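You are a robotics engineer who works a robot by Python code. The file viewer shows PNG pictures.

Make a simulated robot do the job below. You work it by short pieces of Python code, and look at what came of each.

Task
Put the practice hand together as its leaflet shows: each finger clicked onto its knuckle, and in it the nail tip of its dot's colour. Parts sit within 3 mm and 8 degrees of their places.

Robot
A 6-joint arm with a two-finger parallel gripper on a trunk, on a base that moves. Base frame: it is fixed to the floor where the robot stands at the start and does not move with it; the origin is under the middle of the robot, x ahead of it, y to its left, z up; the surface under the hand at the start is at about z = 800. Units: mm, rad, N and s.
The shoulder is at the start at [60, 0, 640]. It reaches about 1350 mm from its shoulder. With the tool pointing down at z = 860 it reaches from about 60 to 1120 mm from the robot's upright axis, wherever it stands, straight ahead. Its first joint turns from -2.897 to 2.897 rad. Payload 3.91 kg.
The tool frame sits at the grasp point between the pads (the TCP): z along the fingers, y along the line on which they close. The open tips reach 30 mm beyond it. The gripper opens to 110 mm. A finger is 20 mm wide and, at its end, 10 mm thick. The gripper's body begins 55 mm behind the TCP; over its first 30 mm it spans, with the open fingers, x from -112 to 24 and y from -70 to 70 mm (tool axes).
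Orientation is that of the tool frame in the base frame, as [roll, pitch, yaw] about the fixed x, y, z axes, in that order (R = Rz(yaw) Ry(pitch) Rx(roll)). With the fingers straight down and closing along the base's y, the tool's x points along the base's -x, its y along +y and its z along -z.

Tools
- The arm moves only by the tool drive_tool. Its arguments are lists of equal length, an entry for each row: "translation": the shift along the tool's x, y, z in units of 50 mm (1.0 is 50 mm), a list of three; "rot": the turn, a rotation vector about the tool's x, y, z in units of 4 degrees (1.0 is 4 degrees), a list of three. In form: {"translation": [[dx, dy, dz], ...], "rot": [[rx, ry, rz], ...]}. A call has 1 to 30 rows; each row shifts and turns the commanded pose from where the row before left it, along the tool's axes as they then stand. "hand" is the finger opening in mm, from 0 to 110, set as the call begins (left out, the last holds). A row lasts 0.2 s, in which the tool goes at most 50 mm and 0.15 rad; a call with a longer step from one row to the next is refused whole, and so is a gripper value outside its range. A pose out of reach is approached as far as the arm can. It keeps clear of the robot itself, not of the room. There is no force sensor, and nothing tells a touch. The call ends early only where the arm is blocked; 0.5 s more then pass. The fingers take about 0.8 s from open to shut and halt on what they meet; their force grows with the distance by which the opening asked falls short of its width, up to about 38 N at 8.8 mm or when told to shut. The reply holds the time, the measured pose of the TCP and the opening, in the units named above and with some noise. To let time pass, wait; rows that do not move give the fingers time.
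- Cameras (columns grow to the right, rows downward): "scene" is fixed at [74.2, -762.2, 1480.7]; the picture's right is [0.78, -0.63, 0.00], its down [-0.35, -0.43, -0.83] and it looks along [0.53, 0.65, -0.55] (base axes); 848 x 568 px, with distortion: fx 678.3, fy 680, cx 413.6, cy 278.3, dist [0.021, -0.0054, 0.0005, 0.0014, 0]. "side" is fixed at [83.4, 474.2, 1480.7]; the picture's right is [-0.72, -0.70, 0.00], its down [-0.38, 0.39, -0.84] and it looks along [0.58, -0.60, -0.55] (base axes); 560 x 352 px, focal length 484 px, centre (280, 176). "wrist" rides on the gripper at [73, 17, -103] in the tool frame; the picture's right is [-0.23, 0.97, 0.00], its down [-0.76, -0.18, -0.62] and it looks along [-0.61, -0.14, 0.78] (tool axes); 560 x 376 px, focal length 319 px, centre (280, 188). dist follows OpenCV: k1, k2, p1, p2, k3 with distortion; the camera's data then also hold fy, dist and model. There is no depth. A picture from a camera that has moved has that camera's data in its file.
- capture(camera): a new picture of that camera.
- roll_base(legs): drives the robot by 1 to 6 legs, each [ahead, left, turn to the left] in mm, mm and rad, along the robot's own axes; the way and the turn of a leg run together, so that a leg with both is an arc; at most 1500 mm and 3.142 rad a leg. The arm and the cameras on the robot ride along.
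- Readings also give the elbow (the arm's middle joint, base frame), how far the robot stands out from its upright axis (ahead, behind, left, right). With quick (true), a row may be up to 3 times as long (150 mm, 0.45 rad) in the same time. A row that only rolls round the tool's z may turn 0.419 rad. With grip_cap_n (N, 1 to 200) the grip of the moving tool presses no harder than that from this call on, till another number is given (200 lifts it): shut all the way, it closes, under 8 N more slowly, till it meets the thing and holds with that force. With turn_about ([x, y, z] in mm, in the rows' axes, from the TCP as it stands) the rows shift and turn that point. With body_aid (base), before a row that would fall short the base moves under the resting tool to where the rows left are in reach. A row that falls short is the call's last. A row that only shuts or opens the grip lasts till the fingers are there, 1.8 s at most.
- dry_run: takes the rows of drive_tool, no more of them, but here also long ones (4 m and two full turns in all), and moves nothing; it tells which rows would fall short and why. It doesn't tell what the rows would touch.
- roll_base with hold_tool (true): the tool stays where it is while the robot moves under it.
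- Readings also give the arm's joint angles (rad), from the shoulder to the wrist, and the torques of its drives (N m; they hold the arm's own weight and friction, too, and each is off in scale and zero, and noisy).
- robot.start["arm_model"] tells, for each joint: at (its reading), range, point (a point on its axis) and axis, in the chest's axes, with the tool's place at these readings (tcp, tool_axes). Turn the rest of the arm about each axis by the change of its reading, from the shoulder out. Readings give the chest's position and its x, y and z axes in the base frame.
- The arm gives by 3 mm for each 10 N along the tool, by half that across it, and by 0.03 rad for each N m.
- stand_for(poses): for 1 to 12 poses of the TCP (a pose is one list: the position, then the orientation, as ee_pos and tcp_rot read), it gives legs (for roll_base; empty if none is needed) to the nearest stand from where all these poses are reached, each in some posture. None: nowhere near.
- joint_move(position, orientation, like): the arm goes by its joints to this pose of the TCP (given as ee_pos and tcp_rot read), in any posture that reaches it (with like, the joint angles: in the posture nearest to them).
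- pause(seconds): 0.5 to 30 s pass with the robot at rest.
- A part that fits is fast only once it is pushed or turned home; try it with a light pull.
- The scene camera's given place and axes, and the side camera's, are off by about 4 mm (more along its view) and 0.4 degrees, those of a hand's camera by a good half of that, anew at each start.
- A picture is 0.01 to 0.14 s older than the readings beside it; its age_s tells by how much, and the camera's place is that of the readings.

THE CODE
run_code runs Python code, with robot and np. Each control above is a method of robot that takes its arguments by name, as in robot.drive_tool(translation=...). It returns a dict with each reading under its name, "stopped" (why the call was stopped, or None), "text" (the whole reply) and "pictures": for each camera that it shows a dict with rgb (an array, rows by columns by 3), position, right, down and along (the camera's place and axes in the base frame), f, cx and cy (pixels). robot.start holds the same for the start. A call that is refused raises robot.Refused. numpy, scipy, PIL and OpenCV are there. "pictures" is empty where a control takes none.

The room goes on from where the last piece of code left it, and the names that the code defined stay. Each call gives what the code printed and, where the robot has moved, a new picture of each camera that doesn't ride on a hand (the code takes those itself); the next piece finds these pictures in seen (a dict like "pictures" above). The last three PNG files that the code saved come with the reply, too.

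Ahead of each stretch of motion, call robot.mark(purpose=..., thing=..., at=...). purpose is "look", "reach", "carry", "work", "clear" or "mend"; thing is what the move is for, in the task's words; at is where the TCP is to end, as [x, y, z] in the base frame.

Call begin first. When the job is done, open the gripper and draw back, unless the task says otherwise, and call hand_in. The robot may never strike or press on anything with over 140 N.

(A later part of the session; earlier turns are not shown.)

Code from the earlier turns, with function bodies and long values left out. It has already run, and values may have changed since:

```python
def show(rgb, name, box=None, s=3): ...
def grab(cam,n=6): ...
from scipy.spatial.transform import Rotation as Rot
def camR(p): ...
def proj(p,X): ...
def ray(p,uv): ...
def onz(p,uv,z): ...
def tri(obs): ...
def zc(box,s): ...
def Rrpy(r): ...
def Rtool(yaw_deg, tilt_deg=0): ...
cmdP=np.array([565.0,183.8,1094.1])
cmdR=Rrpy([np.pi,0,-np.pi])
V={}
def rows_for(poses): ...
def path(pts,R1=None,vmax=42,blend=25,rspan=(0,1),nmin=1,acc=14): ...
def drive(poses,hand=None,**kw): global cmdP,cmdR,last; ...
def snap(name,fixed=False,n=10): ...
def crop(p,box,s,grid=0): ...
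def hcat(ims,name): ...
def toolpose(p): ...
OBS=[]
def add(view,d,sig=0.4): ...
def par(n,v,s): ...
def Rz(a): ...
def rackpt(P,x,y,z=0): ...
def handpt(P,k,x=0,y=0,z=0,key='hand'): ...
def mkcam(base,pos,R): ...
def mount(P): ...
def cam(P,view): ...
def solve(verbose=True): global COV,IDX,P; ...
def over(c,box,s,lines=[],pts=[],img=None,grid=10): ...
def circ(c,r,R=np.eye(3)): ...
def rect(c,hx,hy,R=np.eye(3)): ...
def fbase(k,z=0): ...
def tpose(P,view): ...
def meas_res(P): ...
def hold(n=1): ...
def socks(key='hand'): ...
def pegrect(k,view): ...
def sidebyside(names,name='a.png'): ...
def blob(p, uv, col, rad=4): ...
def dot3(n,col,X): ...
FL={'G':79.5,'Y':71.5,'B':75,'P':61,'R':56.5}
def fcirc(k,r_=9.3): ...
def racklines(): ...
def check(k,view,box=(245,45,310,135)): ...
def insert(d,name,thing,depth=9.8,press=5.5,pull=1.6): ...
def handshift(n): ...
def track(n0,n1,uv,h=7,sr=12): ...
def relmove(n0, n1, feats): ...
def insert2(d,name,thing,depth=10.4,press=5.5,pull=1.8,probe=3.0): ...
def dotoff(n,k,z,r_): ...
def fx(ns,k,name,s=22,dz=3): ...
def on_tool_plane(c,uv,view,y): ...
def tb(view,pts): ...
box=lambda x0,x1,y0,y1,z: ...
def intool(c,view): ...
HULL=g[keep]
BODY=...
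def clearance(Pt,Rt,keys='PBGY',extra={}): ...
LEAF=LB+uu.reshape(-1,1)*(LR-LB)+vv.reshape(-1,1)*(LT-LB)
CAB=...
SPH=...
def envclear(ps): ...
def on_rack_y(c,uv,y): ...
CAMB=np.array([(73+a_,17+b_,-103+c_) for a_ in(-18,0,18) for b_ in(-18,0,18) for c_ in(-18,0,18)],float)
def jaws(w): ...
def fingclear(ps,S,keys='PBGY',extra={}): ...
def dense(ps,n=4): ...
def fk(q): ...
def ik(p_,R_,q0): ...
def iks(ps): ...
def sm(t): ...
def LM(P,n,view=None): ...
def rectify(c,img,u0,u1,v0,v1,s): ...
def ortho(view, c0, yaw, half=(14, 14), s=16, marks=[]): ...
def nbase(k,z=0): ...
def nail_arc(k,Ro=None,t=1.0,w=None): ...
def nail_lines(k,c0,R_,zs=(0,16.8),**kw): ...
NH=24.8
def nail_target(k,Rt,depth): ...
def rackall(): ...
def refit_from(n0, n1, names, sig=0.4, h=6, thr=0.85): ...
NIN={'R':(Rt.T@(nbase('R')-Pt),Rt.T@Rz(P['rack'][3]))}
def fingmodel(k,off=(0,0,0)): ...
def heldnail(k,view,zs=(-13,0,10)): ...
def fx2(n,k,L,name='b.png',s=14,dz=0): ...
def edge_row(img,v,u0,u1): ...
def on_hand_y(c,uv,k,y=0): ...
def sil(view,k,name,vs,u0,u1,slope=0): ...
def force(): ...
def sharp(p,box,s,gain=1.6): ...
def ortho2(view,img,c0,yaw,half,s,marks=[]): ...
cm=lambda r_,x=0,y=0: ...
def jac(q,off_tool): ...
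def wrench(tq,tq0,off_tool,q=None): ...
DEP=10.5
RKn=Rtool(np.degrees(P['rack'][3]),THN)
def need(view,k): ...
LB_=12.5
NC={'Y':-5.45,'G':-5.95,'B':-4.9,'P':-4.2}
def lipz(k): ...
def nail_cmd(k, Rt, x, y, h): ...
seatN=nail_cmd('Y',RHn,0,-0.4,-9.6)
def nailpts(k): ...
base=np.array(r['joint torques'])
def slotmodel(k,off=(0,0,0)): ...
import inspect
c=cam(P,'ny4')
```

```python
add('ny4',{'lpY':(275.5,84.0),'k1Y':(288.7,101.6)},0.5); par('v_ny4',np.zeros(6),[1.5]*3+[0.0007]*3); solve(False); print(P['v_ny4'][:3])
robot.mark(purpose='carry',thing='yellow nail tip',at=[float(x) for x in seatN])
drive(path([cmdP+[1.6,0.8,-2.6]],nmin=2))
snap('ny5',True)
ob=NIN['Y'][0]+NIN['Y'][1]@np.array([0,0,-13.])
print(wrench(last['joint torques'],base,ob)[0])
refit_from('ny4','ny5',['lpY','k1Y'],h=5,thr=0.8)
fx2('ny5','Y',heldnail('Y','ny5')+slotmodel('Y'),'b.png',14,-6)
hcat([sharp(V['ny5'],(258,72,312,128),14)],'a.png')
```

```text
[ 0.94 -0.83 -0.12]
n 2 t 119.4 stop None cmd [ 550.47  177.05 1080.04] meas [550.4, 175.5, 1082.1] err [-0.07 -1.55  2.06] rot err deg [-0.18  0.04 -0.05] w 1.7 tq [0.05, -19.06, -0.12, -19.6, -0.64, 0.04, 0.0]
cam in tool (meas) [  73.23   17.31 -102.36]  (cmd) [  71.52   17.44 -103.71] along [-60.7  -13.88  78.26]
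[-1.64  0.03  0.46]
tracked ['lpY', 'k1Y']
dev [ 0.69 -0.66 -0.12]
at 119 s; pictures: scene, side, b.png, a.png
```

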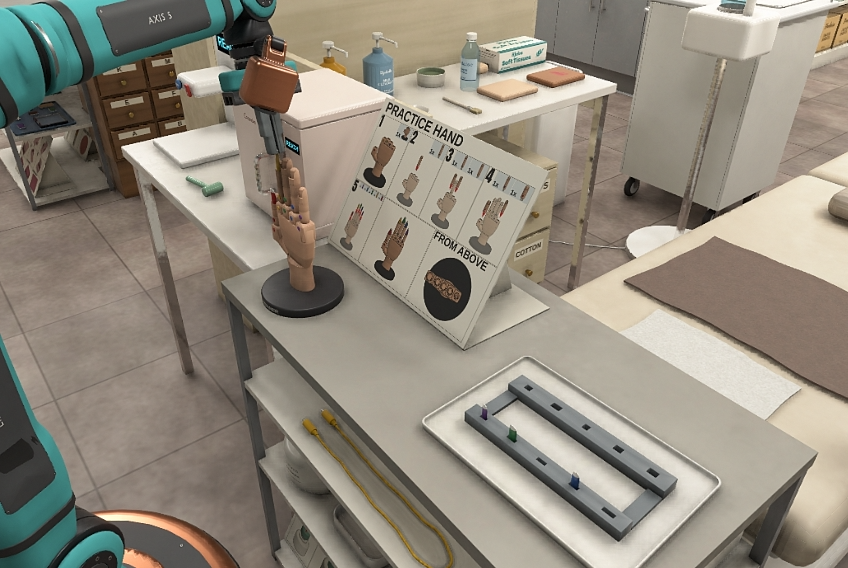

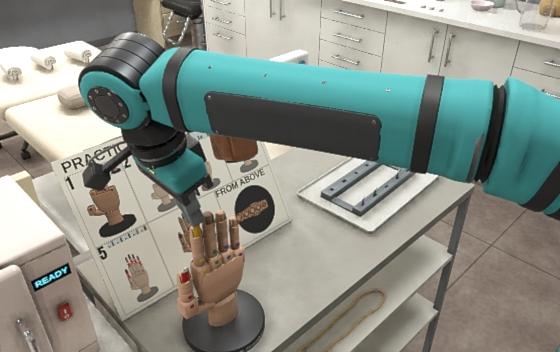

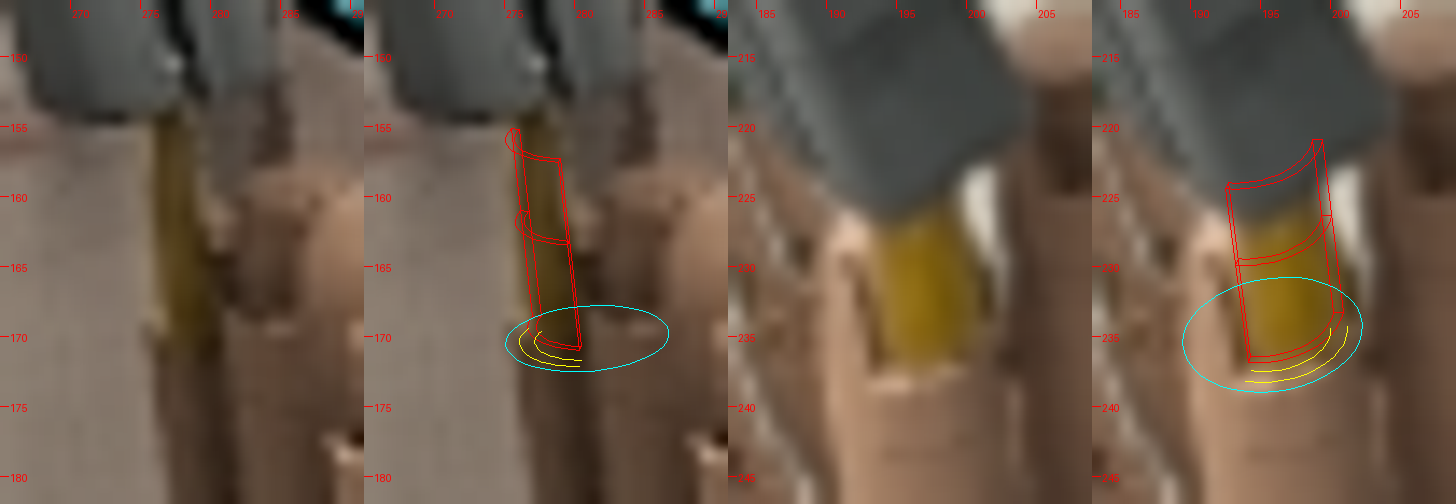

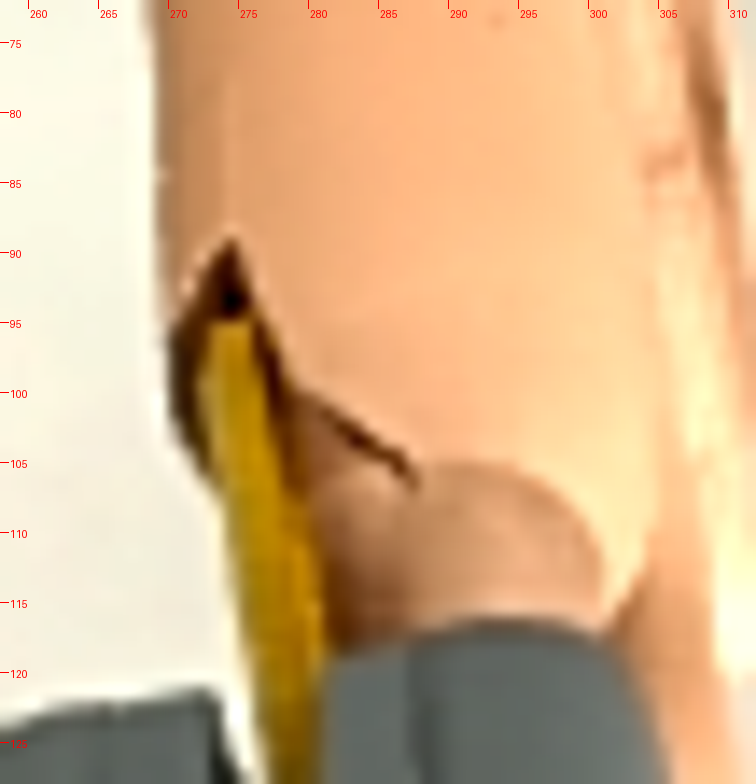

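```python
def rot_about(pt_tool,rv):
    c_=cmdP+cmdR@pt_tool; R1=Rot.from_rotvec(rv).as_matrix()@cmdR
    return c_-R1@pt_tool,R1
yh=Rz(P['hand'][2])@np.array([0,1.,0])
p1,R1=rot_about(NIN['Y'][0],np.radians(-2.4)*yh)
p1=p1+[0.1,0,-0.3]
print(p1-cmdP)
drive(path([p1],R1,nmin=2))
snap('ny6',True)
print(wrench(last['joint torques'],base,ob)[0])
refit_from('ny5','ny6',['lpY','k1Y'],h=5,thr=0.8)
fx2('ny6','Y',heldnail('Y','ny6')+slotmodel('Y'),'b.png',14,-6)
hcat([sharp(V['ny6'],(258,72,312,128),14)],'a.png')
```

```text
[-1.77  0.09 -0.33]
n 2 t 120.1 stop None cmd [ 548.7   177.14 1079.7 ] meas [548.0, 176.2, 1081.7] err [-0.7  -0.94  2.  ] rot err deg [-0.09 -0.06  0.05] w 1.7 tq [0.37, -19.16, -0.34, -19.49, -0.35, 0.67, -0.05]
cam in tool (meas) [  72.04   17.39 -103.85]  (cmd) [  70.73   16.63 -105.47] along [-60.56 -14.18  78.29]
[0.69 0.19 0.66]
tracked ['lpY', 'k1Y']
dev [ 0.19 -0.45  0.44]
at 120 s; pictures: scene, side, b.png, a.png
```

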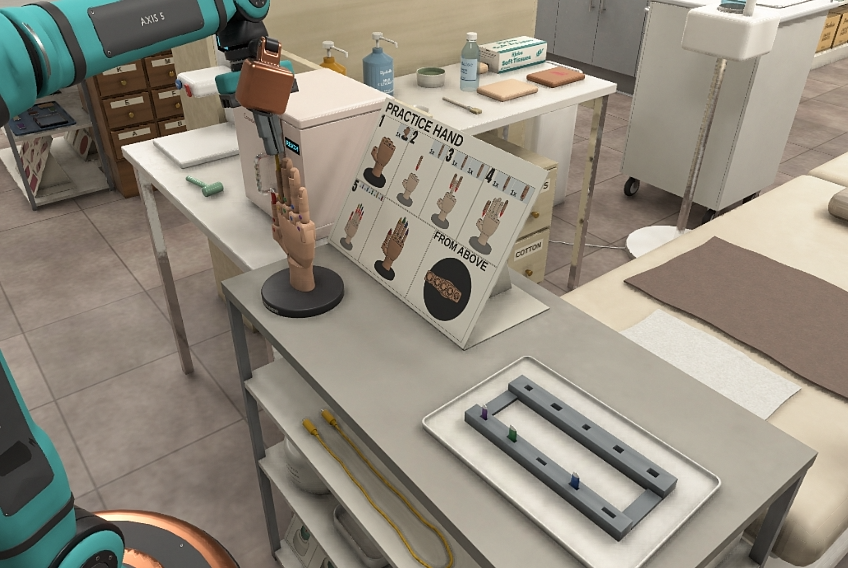

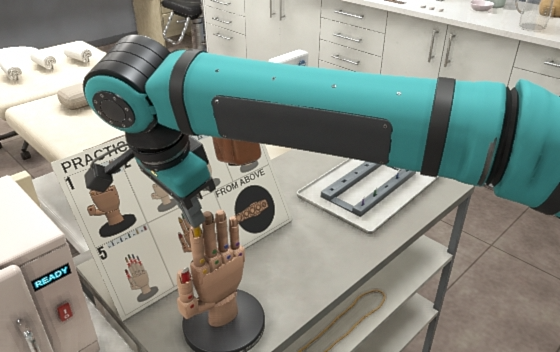

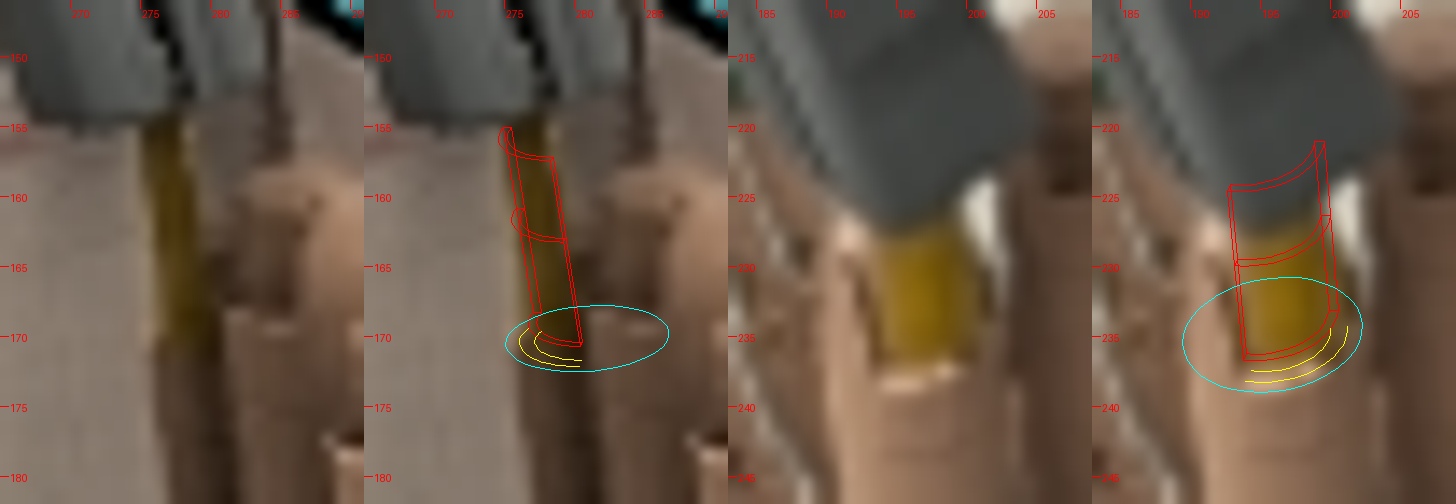

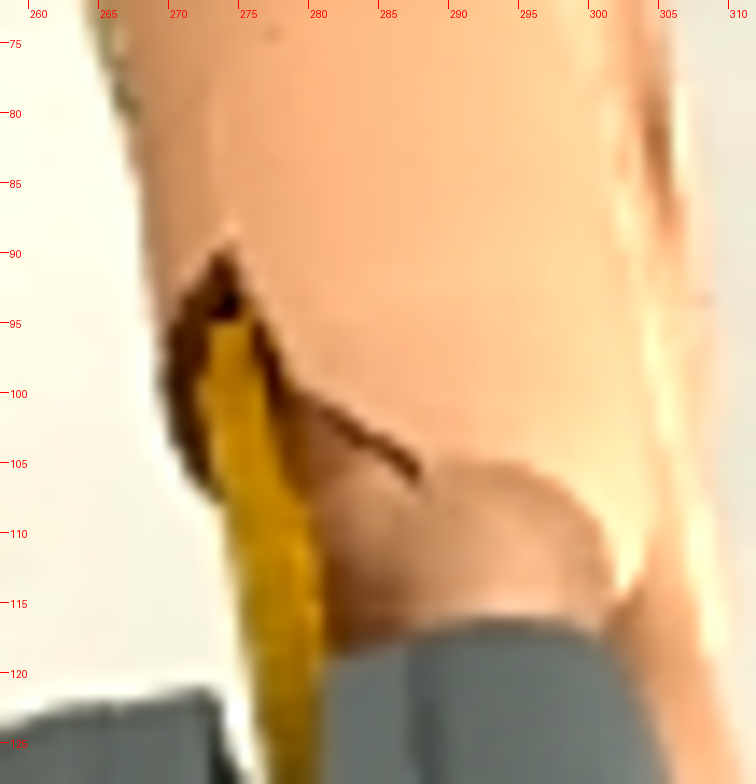

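```python
base2=list(last['joint torques'])
robot.mark(purpose='work',thing='yellow nail tip into the index finger',at=[float(x) for x in cmdP+[0.5,0,-11.5]])
drive([(cmdP+[0.5,0,-0.3],cmdR),(cmdP+[0.55,0,-3.6],cmdR)])
snap('ny7',True)
print(wrench(last['joint torques'],base,ob)[0],wrench(last['joint torques'],base2,ob)[0])
refit_from('ny6','ny7',['lpY','k1Y'],h=5,thr=0.7)
fx2('ny7','Y',heldnail('Y','ny7')+slotmodel('Y'),'b.png',14,-6)
hcat([sharp(V['ny7'],(258,72,312,128),14)],'a.png')
```

```text
n 2 t 120.9 stop None cmd [ 549.25  177.14 1076.1 ] meas [547.4, 174.7, 1078.4] err [-1.85 -2.44  2.3 ] rot err deg [-0.03 -0.07 -0.01] w 1.7 tq [0.17, -19.8, -0.36, -19.47, -0.55, 0.19, 0.01]
cam in tool (meas) [  74.48   19.83 -102.95]  (cmd) [  71.47   18.11 -104.57] along [-60.69 -14.14  78.21]
[-0.93  0.01  0.18] [-1.62 -0.18 -0.47]
tracked ['lpY', 'k1Y']
dev [-0.09 -1.    0.36]
at 121 s; pictures: scene, side, b.png, a.png
```

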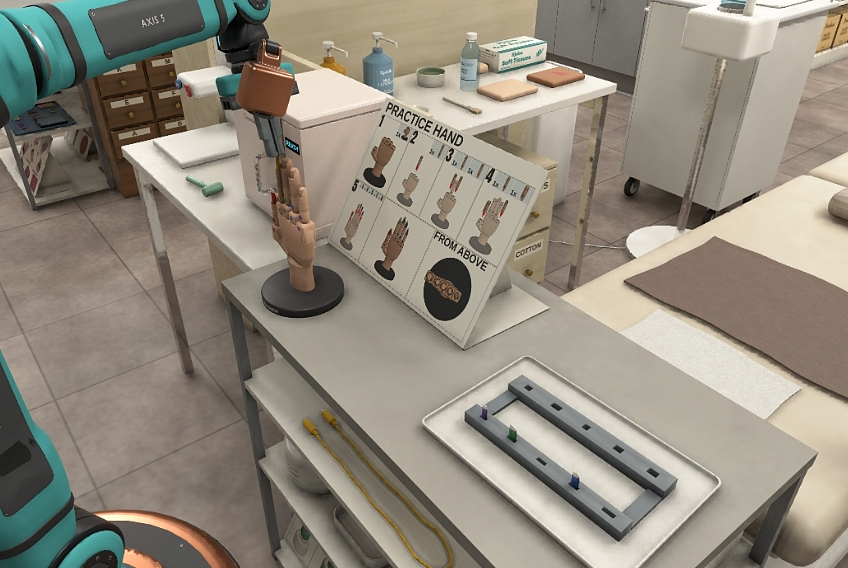

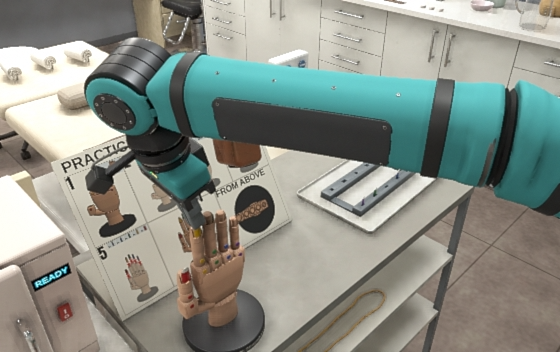

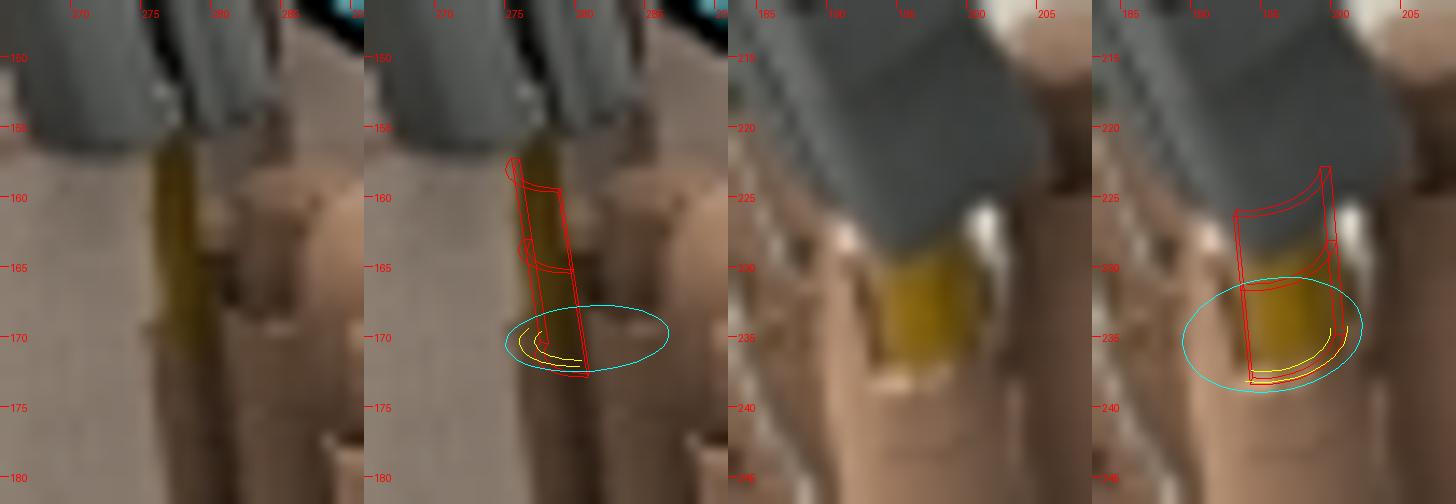

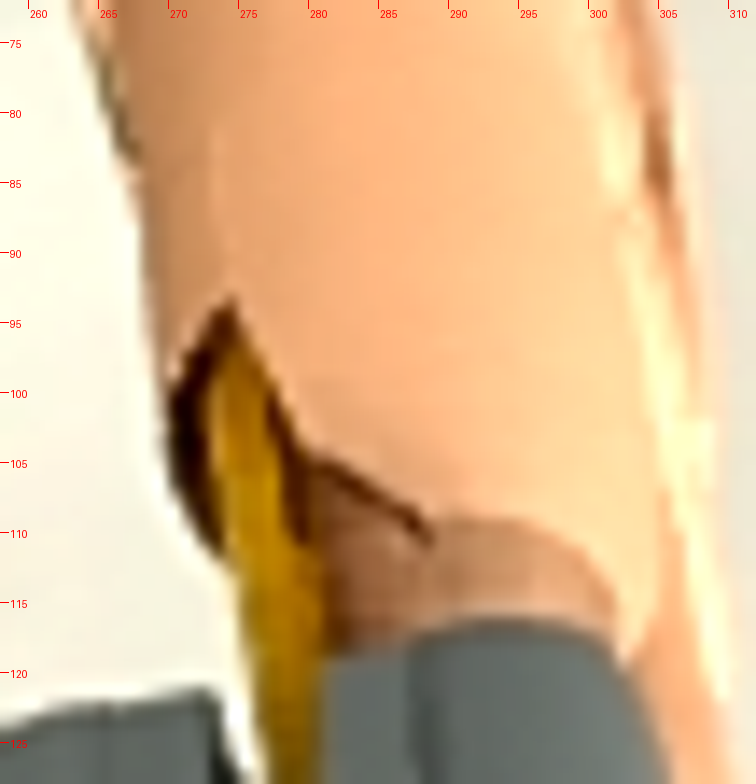

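```python
drive([(cmdP+[0,0.1,-3.6],cmdR),(cmdP+[0,0.2,-7.1],cmdR)])
snap('ny8',True)
print(wrench(last['joint torques'],base,ob)[0],wrench(last['joint torques'],base2,ob)[0])
fx2('ny8','Y',heldnail('Y','ny8')+slotmodel('Y'),'b.png',14,-6)
hcat([sharp(V['ny8'],(258,72,312,128),14)],'a.png')
```

```text
n 2 t 121.7 stop None cmd [ 549.25  177.34 1069.  ] meas [547.1, 176.5, 1072.1] err [-2.15 -0.84  3.1 ] rot err deg [-0.09 -0.17 -0.03] w 1.7 tq [-0.69, -20.1, -0.35, -19.19, -0.28, 0.43, -0.01]
cam in tool (meas) [  73.25   17.8  -102.58]  (cmd) [  71.65   15.62 -105.35] along [-60.54 -13.89  78.38]
[ 0.38 -0.65  0.25] [-0.31 -0.85 -0.39]
at 122 s; pictures: scene, side, b.png, a.png
```

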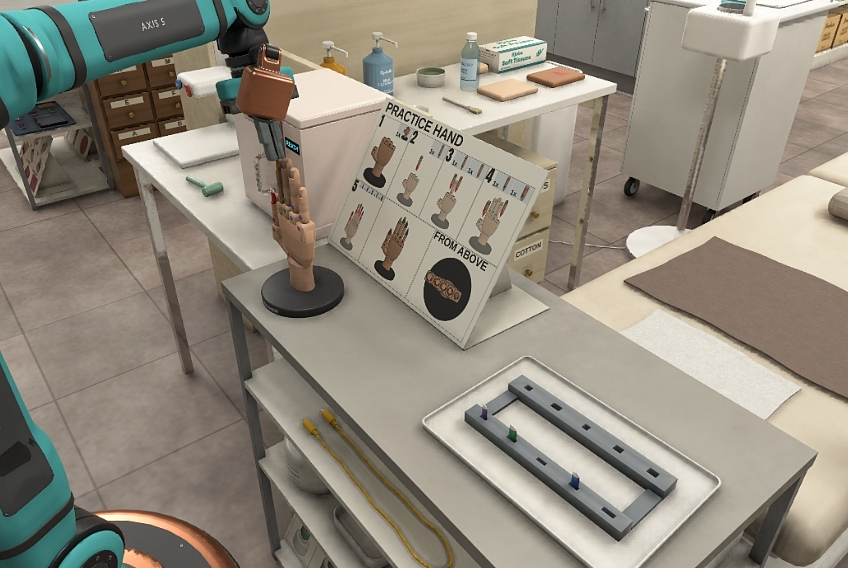

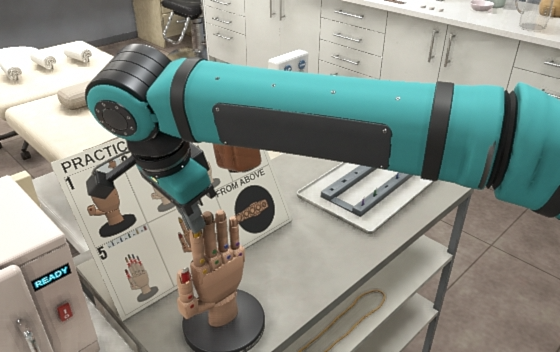

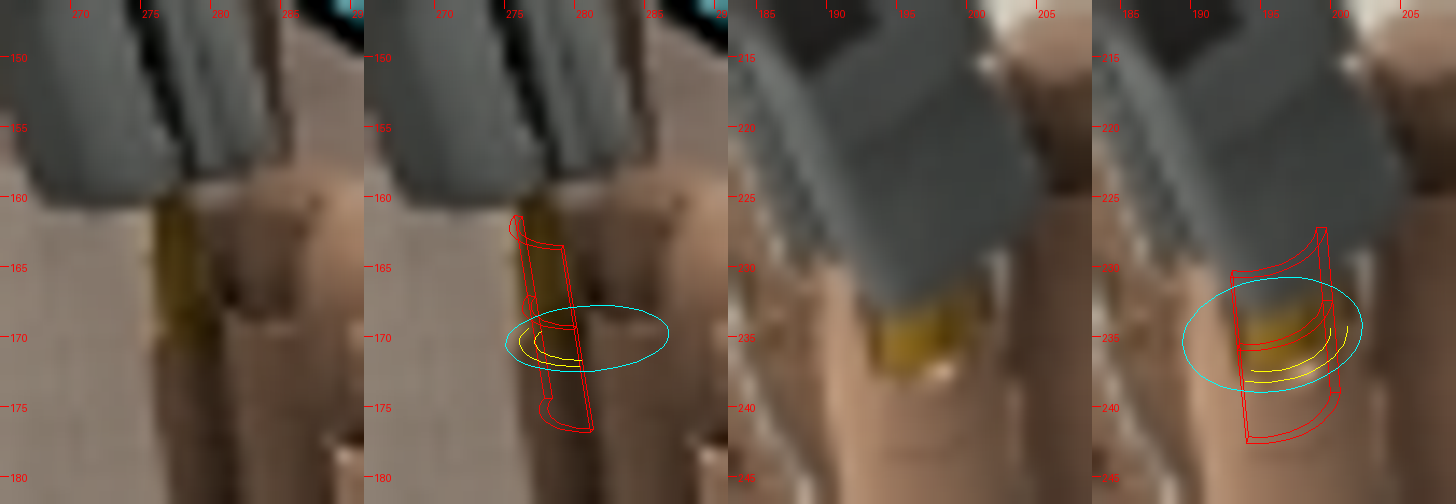

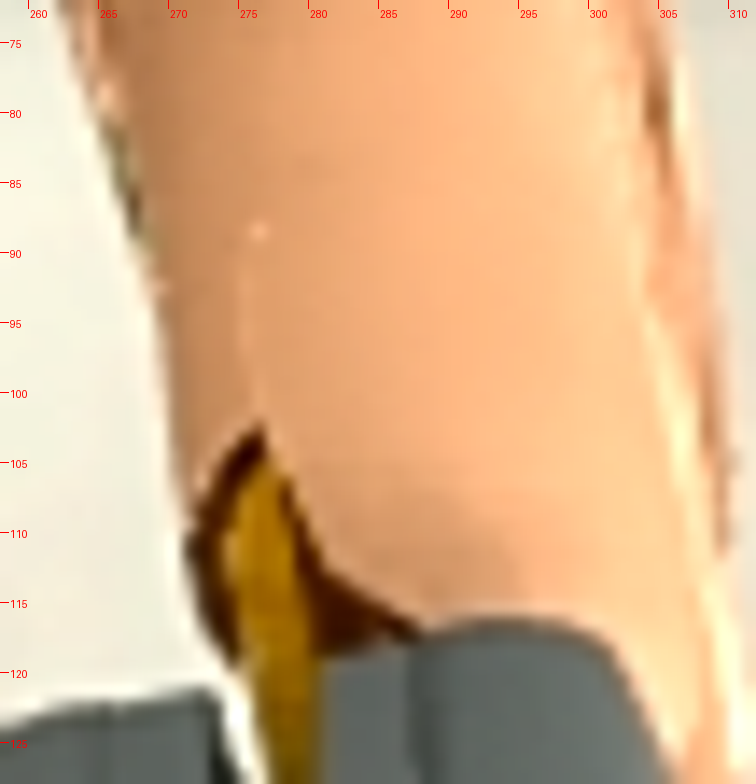

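```python
drive([(cmdP+[0.1,0,-2.2],cmdR)])
snap('ny9',True)
print(wrench(last['joint torques'],base,ob)[0],wrench(last['joint torques'],base2,ob)[0])
print(track('ny8','ny9',(276.5,103),5)); handshift('ny9')
fx2('ny9','Y',heldnail('Y','ny9')+slotmodel('Y'),'b.png',14,-6)
hcat([sharp(V['ny9'],(258,72,312,128),14)],'a.png')
```

```text
n 1 t 122.1 stop None cmd [ 549.35  177.34 1066.8 ] meas [547.0, 176.3, 1071.9] err [-2.35 -1.04  5.1 ] rot err deg [ 0.01 -0.29 -0.  ] w 1.7 tq [0.66, -17.22, -0.34, -17.43, -0.27, 0.44, -0.05]
cam in tool (meas) [  73.21   17.91 -102.54]  (cmd) [  70.68   15.43 -107.37] along [-60.58 -13.99  78.33]
[-0.04  0.51  4.52] [-0.73  0.31  3.87]
(array([276.5, 103. ]), 0.993)
P [0. 0.] B [-0.13  0.01] G [-0.29  0.08] Y [-0.16  0.  ] R [-0.13 -0.12]
at 122 s; pictures: scene, side, b.png, a.png
```

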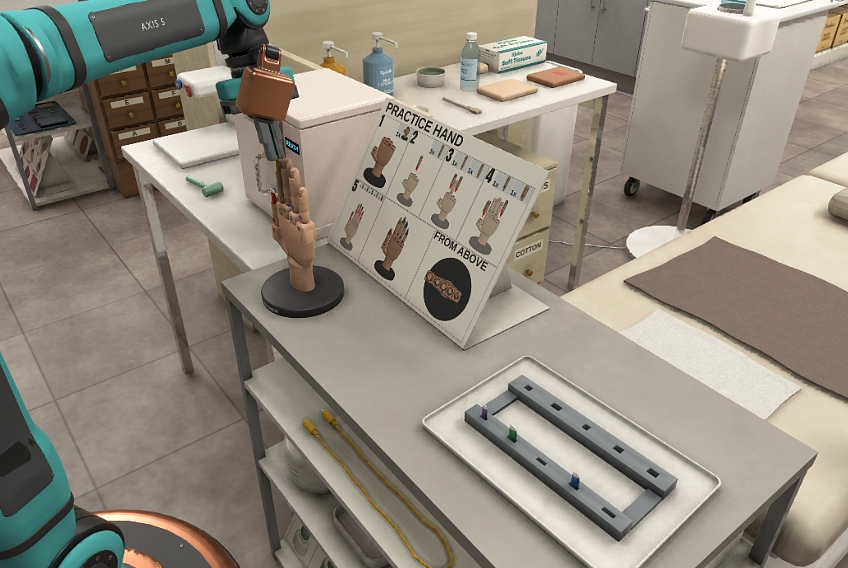

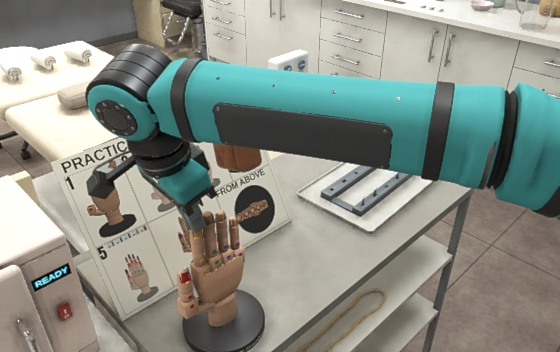

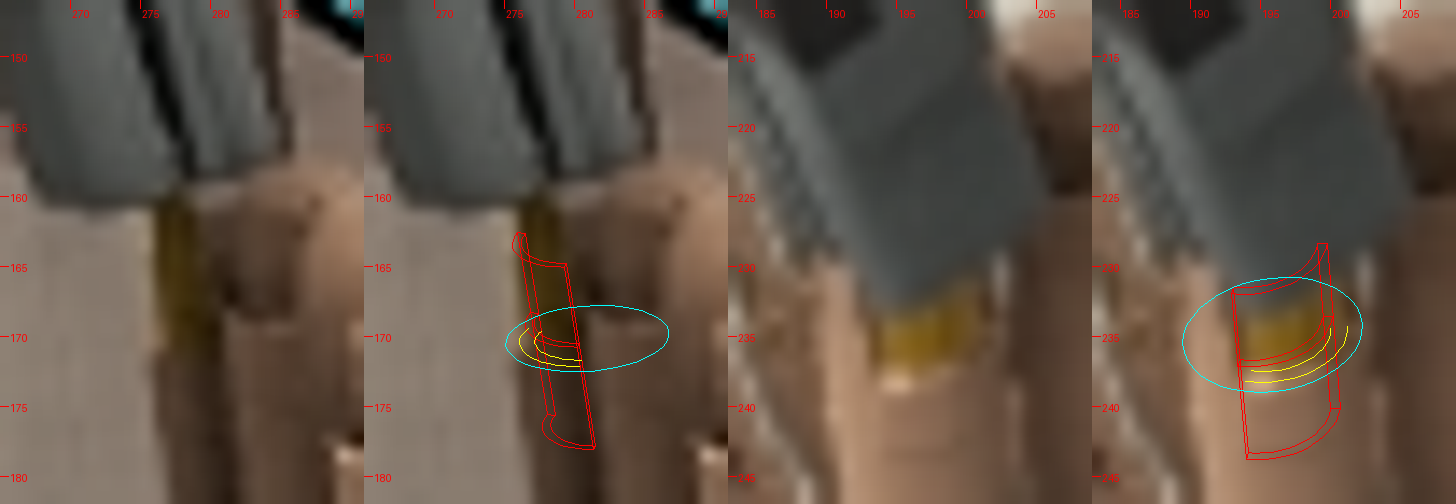

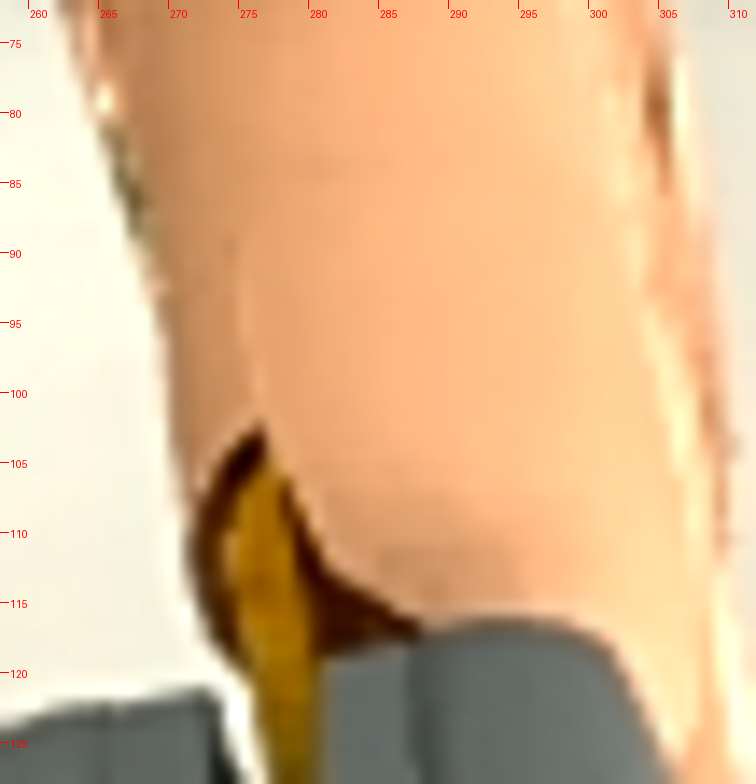

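```python
print(last['joint angles'], last["joints allow a turn about the tool's z of"])
print(LEAF.min(0),LEAF.max(0),CAB.min(0),CAB.max(0),SPH)
print(P['rack'],P['sw'],NH,DEP,LB_)
ry=np.degrees(P['rack'][3]) if len(P['rack'])>3 else None
print(ry, RKn, Rtool(1.33,15))
for v in('nr1','nr2','nr3','ny1','ny2','ny3'): print(v,V[v]['cmdP'],P['v_'+v][:3],V[v]['width'])
print(nbase('R',NH-DEP),nbase('Y',NH-DEP))
```

```text
[-0.447, -0.108, 0.0, 1.696, -0.251, 1.635, 2.065] [0.873, -5.061]
[ 665.4 -171.1  799.4] [ 831.   252.9 1068. ] [612. 305. 800.] [ 660.  599. 1056.] [((73, 17, -103), 24), ((0, 0, -205), 62), ((0, 0, -140), 45), ((0, 38, -70), 32), ((0, -38, -70), 32), ((-88, -25, -75), 52), ((0, 25, 20), 14), ((0, -25, 20), 14)]
[ 576.42 -401.63  821.1     0.02] [10.76 14.05 13.39 13.36 16.85] 24.8 10.5 12.5
1.4028112856931165 [[-0.02  1.    0.01]
 [ 0.97  0.02 -0.26]
 [-0.26  0.   -0.97]] [[-0.02  1.    0.01]
 [ 0.97  0.02 -0.26]
 [-0.26  0.   -0.97]]
nr1 [ 579.99 -490.26  860.28] [-1.94 -0.66  1.06] 36.4
nr2 [ 581.39 -489.66  859.48] [-1.19  0.    1.38] 12.4
nr3 [ 581.39 -489.66  859.48] [-1.34  0.28  0.95] 3.1
ny1 [ 578.25 -393.15  861.72] [ 0.11 -1.99  0.02] 19.6
ny2 [ 576.89 -391.75  862.81] [ 0.04 -0.13  1.24] 10.9
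ny3 [ 577.09 -392.45  862.01] [0.24 0.41 1.98] 1.7
[ 578.87 -501.73  835.4 ] [ 576.42 -401.63  835.4 ]
at 122 s; pictures: none, as the robot has not moved
```

```python
up=cmdP+[0,3,36]
robot.mark(purpose='clear',thing='yellow nail tip',at=[float(x) for x in up])
p0=cmdP.copy()
ps=[(p0+[0,0,1.8],cmdR),(p0+[0,0,2.0],cmdR),(p0+[0,0,2.2],cmdR),(p0+[0,0.5,10],cmdR),(p0+[0,2,26],cmdR),(up,cmdR)]
drive(ps,hand=20)
snap('ny10',True); handshift('ny10')
def seated(k,dz=13.8):
    top=FL[k]+dz; c0=handpt(P,k,NC[k],0,top-24.8)
    return [(L,(255,0,0)) for L in nail_lines(k,c0,Rz(P['hand'][2]),(0,24.8))]
fx2('ny10','Y',seated('Y')+slotmodel('Y'),'b.png',14,2)
hcat([sharp(V['ny10'],(240,10,330,128),7)],'a.png')
```

```text
n 6 t 123.9 stop None cmd [ 549.35  180.34 1102.8 ] meas [548.3, 178.3, 1104.4] err [-1.05 -2.04  1.6 ] rot err deg [-0.09 -0.17 -0.03] w 19.9 tq [0.52, -19.52, -0.29, -19.56, -0.44, 0.35, -0.09]
cam in tool (meas) [  74.01   16.97 -103.44]  (cmd) [  71.71   15.89 -104.42] along [-60.6  -13.99  78.31]
P [0.   0.01] B [-0.12  0.01] G [-0.28  0.04] Y [-0.17  0.  ] R [-0.17 -0.11]
at 124 s; pictures: scene, side, b.png, a.png
```

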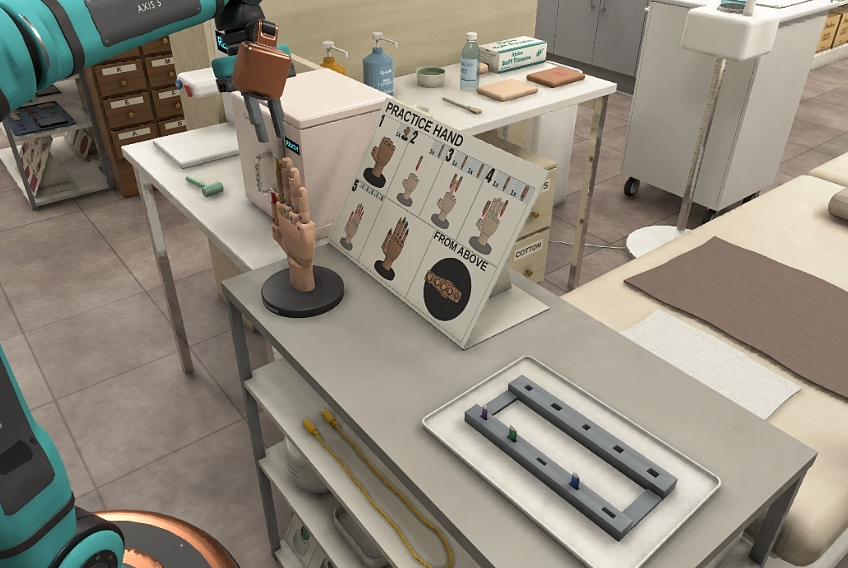

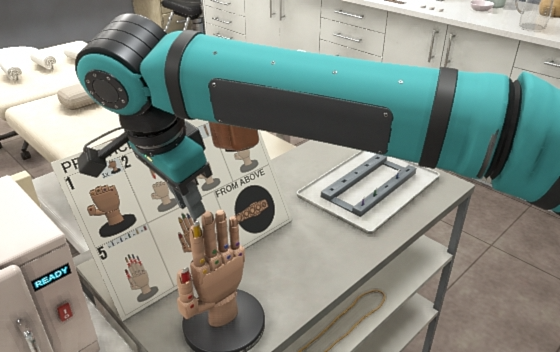

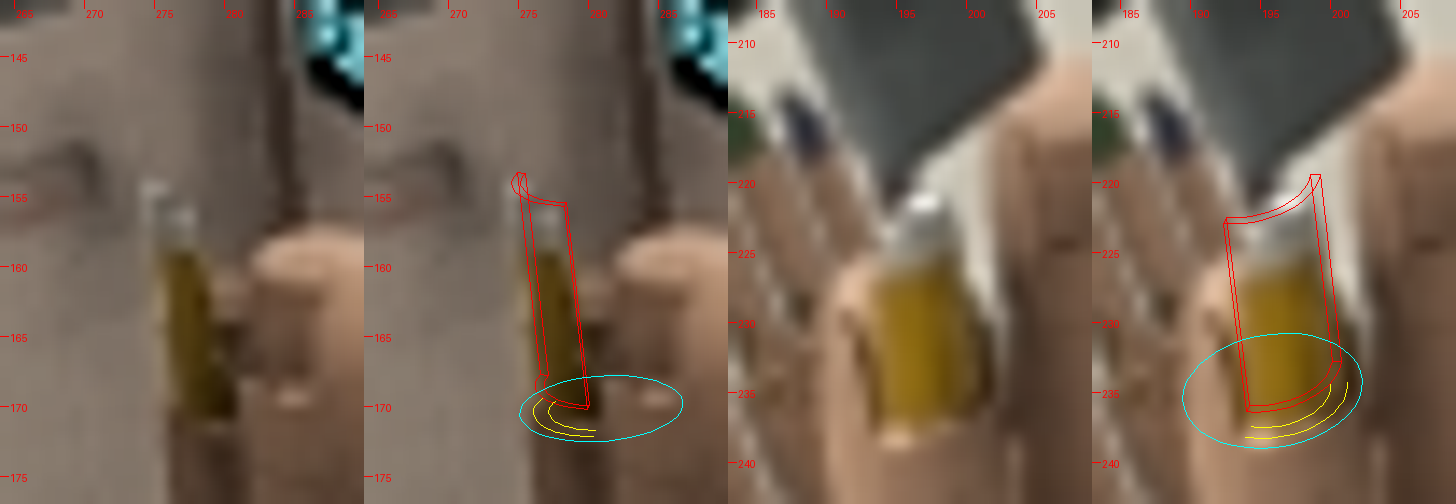

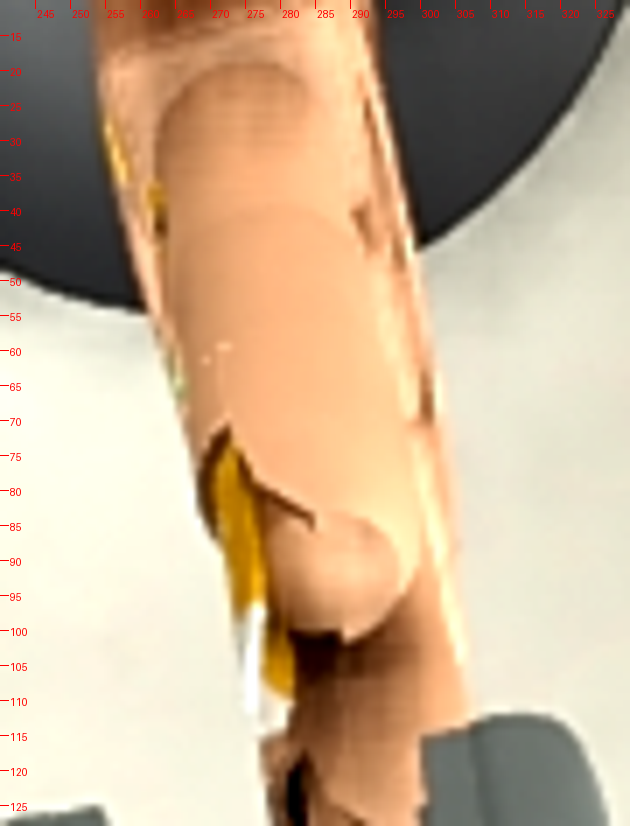

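```python
ryaw=np.degrees(P['rack'][3]); hyaw=np.degrees(P['hand'][2])
RKf=Rtool(ryaw+180,15); RHf=Rtool(hyaw+180,15)
def ngrasp(k,Rt,cor=(0.5,0.2,-1.2)): return nbase(k,NH-DEP)-Rt[:,2]*30-P['off']+np.array(cor)
gN=ngrasp('G',RKf)
pts=[[549,150,1112],[548,40,1112],[gN[0],gN[1]-10,935],[gN[0],gN[1]-4,gN[2]+25],gN]
ps=path(pts,None,vmax=33,blend=[20,60,45,12],nmin=27)
n=len(ps); print(n)
# orientation: steady roll, done 3 rows before the end
m=n-3; w=np.minimum(np.minimum((np.arange(m)+.7)/2.5,(m-np.arange(m)-.3)/2.5),1); g=np.r_[np.cumsum(w)/w.sum(),np.ones(n-m)]
R0n=Rtool(hyaw,15); dR=Rot.from_matrix(cmdR@R0n.T).as_rotvec()
ps=[(p_,Rot.from_rotvec(dR*max(0,1-gi*3)).as_matrix()@Rtool(hyaw+gi*(ryaw+180-hyaw),15)) for (p_,_),gi in zip(ps,g)]
T,Q=rows_for(ps); print(np.linalg.norm(Q,axis=1).max()*np.radians(4),np.linalg.norm(T,axis=1).max()*50)
print(envclear(dense(ps)),fingclear(dense(ps),np.r_[HULL,BODY,CAMB,jaws(20)],'PBGYR',{'Y':14,'R':14}))
print(iks(ps)[::3].round(2))
r=robot.dry_run(translation=T,rot=Q); print(r['text'])
print([p_.round(0) for p_,_ in ps[-6:]])
for k in 'GBP':
    for h in(60,5,-10):
        NIN[k]=(NIN['Y'][0].copy(),NIN['Y'][1]@Rz(np.pi))
        p_=nail_cmd(k,RHf,0,0,h); print(k,h,p_,ik(p_,RHf,iks(ps)[-1]+[0.7,0,0,0,0,0,0.7]).round(2),fingclear([(p_+P['off'],RHf)],np.r_[HULL,BODY,CAMB],'PBGYR',{'Y':14,'R':14,'G':14,'B':14}),envclear([(p_,RHf)]))
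```

```text
27
0.1467867459845231 26.034996669576454
{'leaflet': (120.0, 71, 5), 'cabinet': (139.1, 0, 0)} (24.4, 'Y', 0)
[[-0.44 -0.1   0.    1.63 -0.26  1.69  2.  ]
 [-0.32 -0.17  0.    1.68 -0.27  1.58  1.5 ]
 [-0.14 -0.23  0.    1.75 -0.2   1.44  0.89]
 [ 0.07 -0.25  0.    1.82 -0.06  1.32  0.25]
 [ 0.27 -0.22  0.    1.85  0.11  1.27 -0.43]
 [ 0.44 -0.14  0.    1.84  0.23  1.31 -1.06]
 [ 0.56 -0.04  0.    1.79  0.27  1.39 -1.63]
 [ 0.65  0.08  0.    1.72  0.23  1.48 -2.14]
 [ 0.67  0.15  0.    1.76  0.2   1.41 -2.32]]
every row is in reach
[array([ 574., -333.,  950.]), array([ 576., -355.,  936.]), array([ 577., -366.,  913.]), array([ 577., -363.,  888.]), array([ 577., -360.,  869.]), array([ 577., -359.,  861.])]
G 60 [ 547.81  135.34 1150.69] [-0.17 -0.15  0.    1.59  0.26  1.64 -1.33] (133.7, 'G', 0) {'leaflet': (238.2, 0, 7), 'cabinet': (180.9, 0, 5)}
G 5 [ 547.81  135.34 1095.69] [-0.17 -0.17  0.    1.71  0.26  1.54 -1.35] (80.6, 'G', 0) {'leaflet': (212.1, 0, 7), 'cabinet': (138.7, 0, 5)}
G -10 [ 547.81  135.34 1080.69] [-0.17 -0.17  0.    1.74  0.26  1.51 -1.36] (66.1, 'G', 0) {'leaflet': (204.9, 0, 7), 'cabinet': (128.4, 0, 5)}
B 60 [ 547.73  112.34 1141.64] [-0.12 -0.16  0.    1.62  0.26  1.63 -1.38] (130.9, 'G', 0) {'leaflet': (233.0, 0, 7), 'cabinet': (185.2, 0, 5)}
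B 5 [ 547.73  112.34 1086.64] [-0.12 -0.17  0.    1.73  0.26  1.54 -1.4 ] (77.8, 'G', 0) {'leaflet': (206.8, 0, 7), 'cabinet': (146.5, 0, 5)}
B -10 [ 547.73  112.34 1071.64] [-0.12 -0.17  0.    1.76  0.26  1.51 -1.41] (63.3, 'G', 0) {'leaflet': (199.7, 0, 7), 'cabinet': (137.3, 0, 5)}
P 60 [ 547.3    89.25 1118.2 ] [-0.08 -0.17  0.    1.67  0.26  1.6  -1.43] (110.0, 'G', 0) {'leaflet': (221.2, 0, 7), 'cabinet': (182.2, 0, 5)}
P 5 [ 547.3    89.25 1063.2 ] [-0.08 -0.18  0.    1.78  0.26  1.51 -1.46] (55.4, 'G', 0) {'leaflet': (195.1, 0, 7), 'cabinet': (149.4, 0, 5)}
P -10 [ 547.3    89.25 1048.2 ] [-0.08 -0.18  0.    1.81  0.26  1.48 -1.46] (40.6, 'G', 0) {'leaflet': (187.9, 0, 7), 'cabinet': (142.2, 0, 5)}
at 124 s; pictures: scene, side
```

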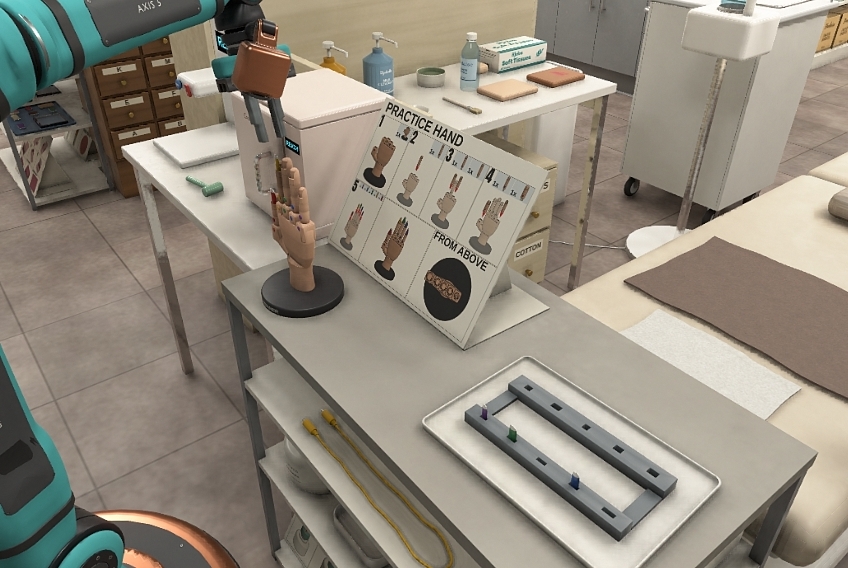

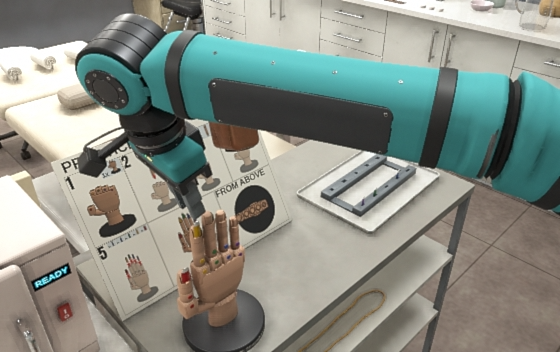

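```python
pre=gN+[0,-1,11]
pts=[[549,150,1112],[548,40,1112],[gN[0],gN[1]-6,935],pre]
ps=path(pts,None,vmax=33,blend=[20,60,45],nmin=27)
n=len(ps); m=n-2; w=np.minimum(np.minimum((np.arange(m)+.7)/2.5,(m-np.arange(m)-.3)/2.5),1); g=np.r_[np.cumsum(w)/w.sum(),np.ones(n-m)]
ps=[(p_,Rot.from_rotvec(dR*max(0,1-gi*3)).as_matrix()@Rtool(hyaw+gi*(ryaw+180-hyaw),15)) for (p_,_),gi in zip(ps,g)]
print(fingclear(dense(ps),np.r_[HULL,BODY,CAMB,jaws(20)],'PBGYR',{'Y':14,'R':14}))
robot.mark(purpose='reach',thing='green nail tip',at=[float(x) for x in gN])
drive(ps,hand=20)
snap('ng1',True)
c=cam(P,'ng1')
hcat([over(c,(200,0,380,230),4,rackall(),img=V['ng1'],grid=10)],'a.png')
show(V['ng1']['rgb'],'b.png',None,2)
```

```text
(24.4, 'Y', 0)
n 27 t 130.7 stop None cmd [ 576.9  -359.54  872.42] meas [575.2, -361.3, 874.3] err [-1.7  -1.76  1.88] rot err deg [0.24 0.04 0.08] w 19.9 tq [-0.35, -33.13, -0.2, -18.75, 0.42, 0.38, 0.02]
cam in tool (meas) [  71.78   17.75 -102.77]  (cmd) [  73.4    19.3  -104.75] along [-60.81 -14.31  78.09]
at 131 s; pictures: scene, side, a.png, b.png
```

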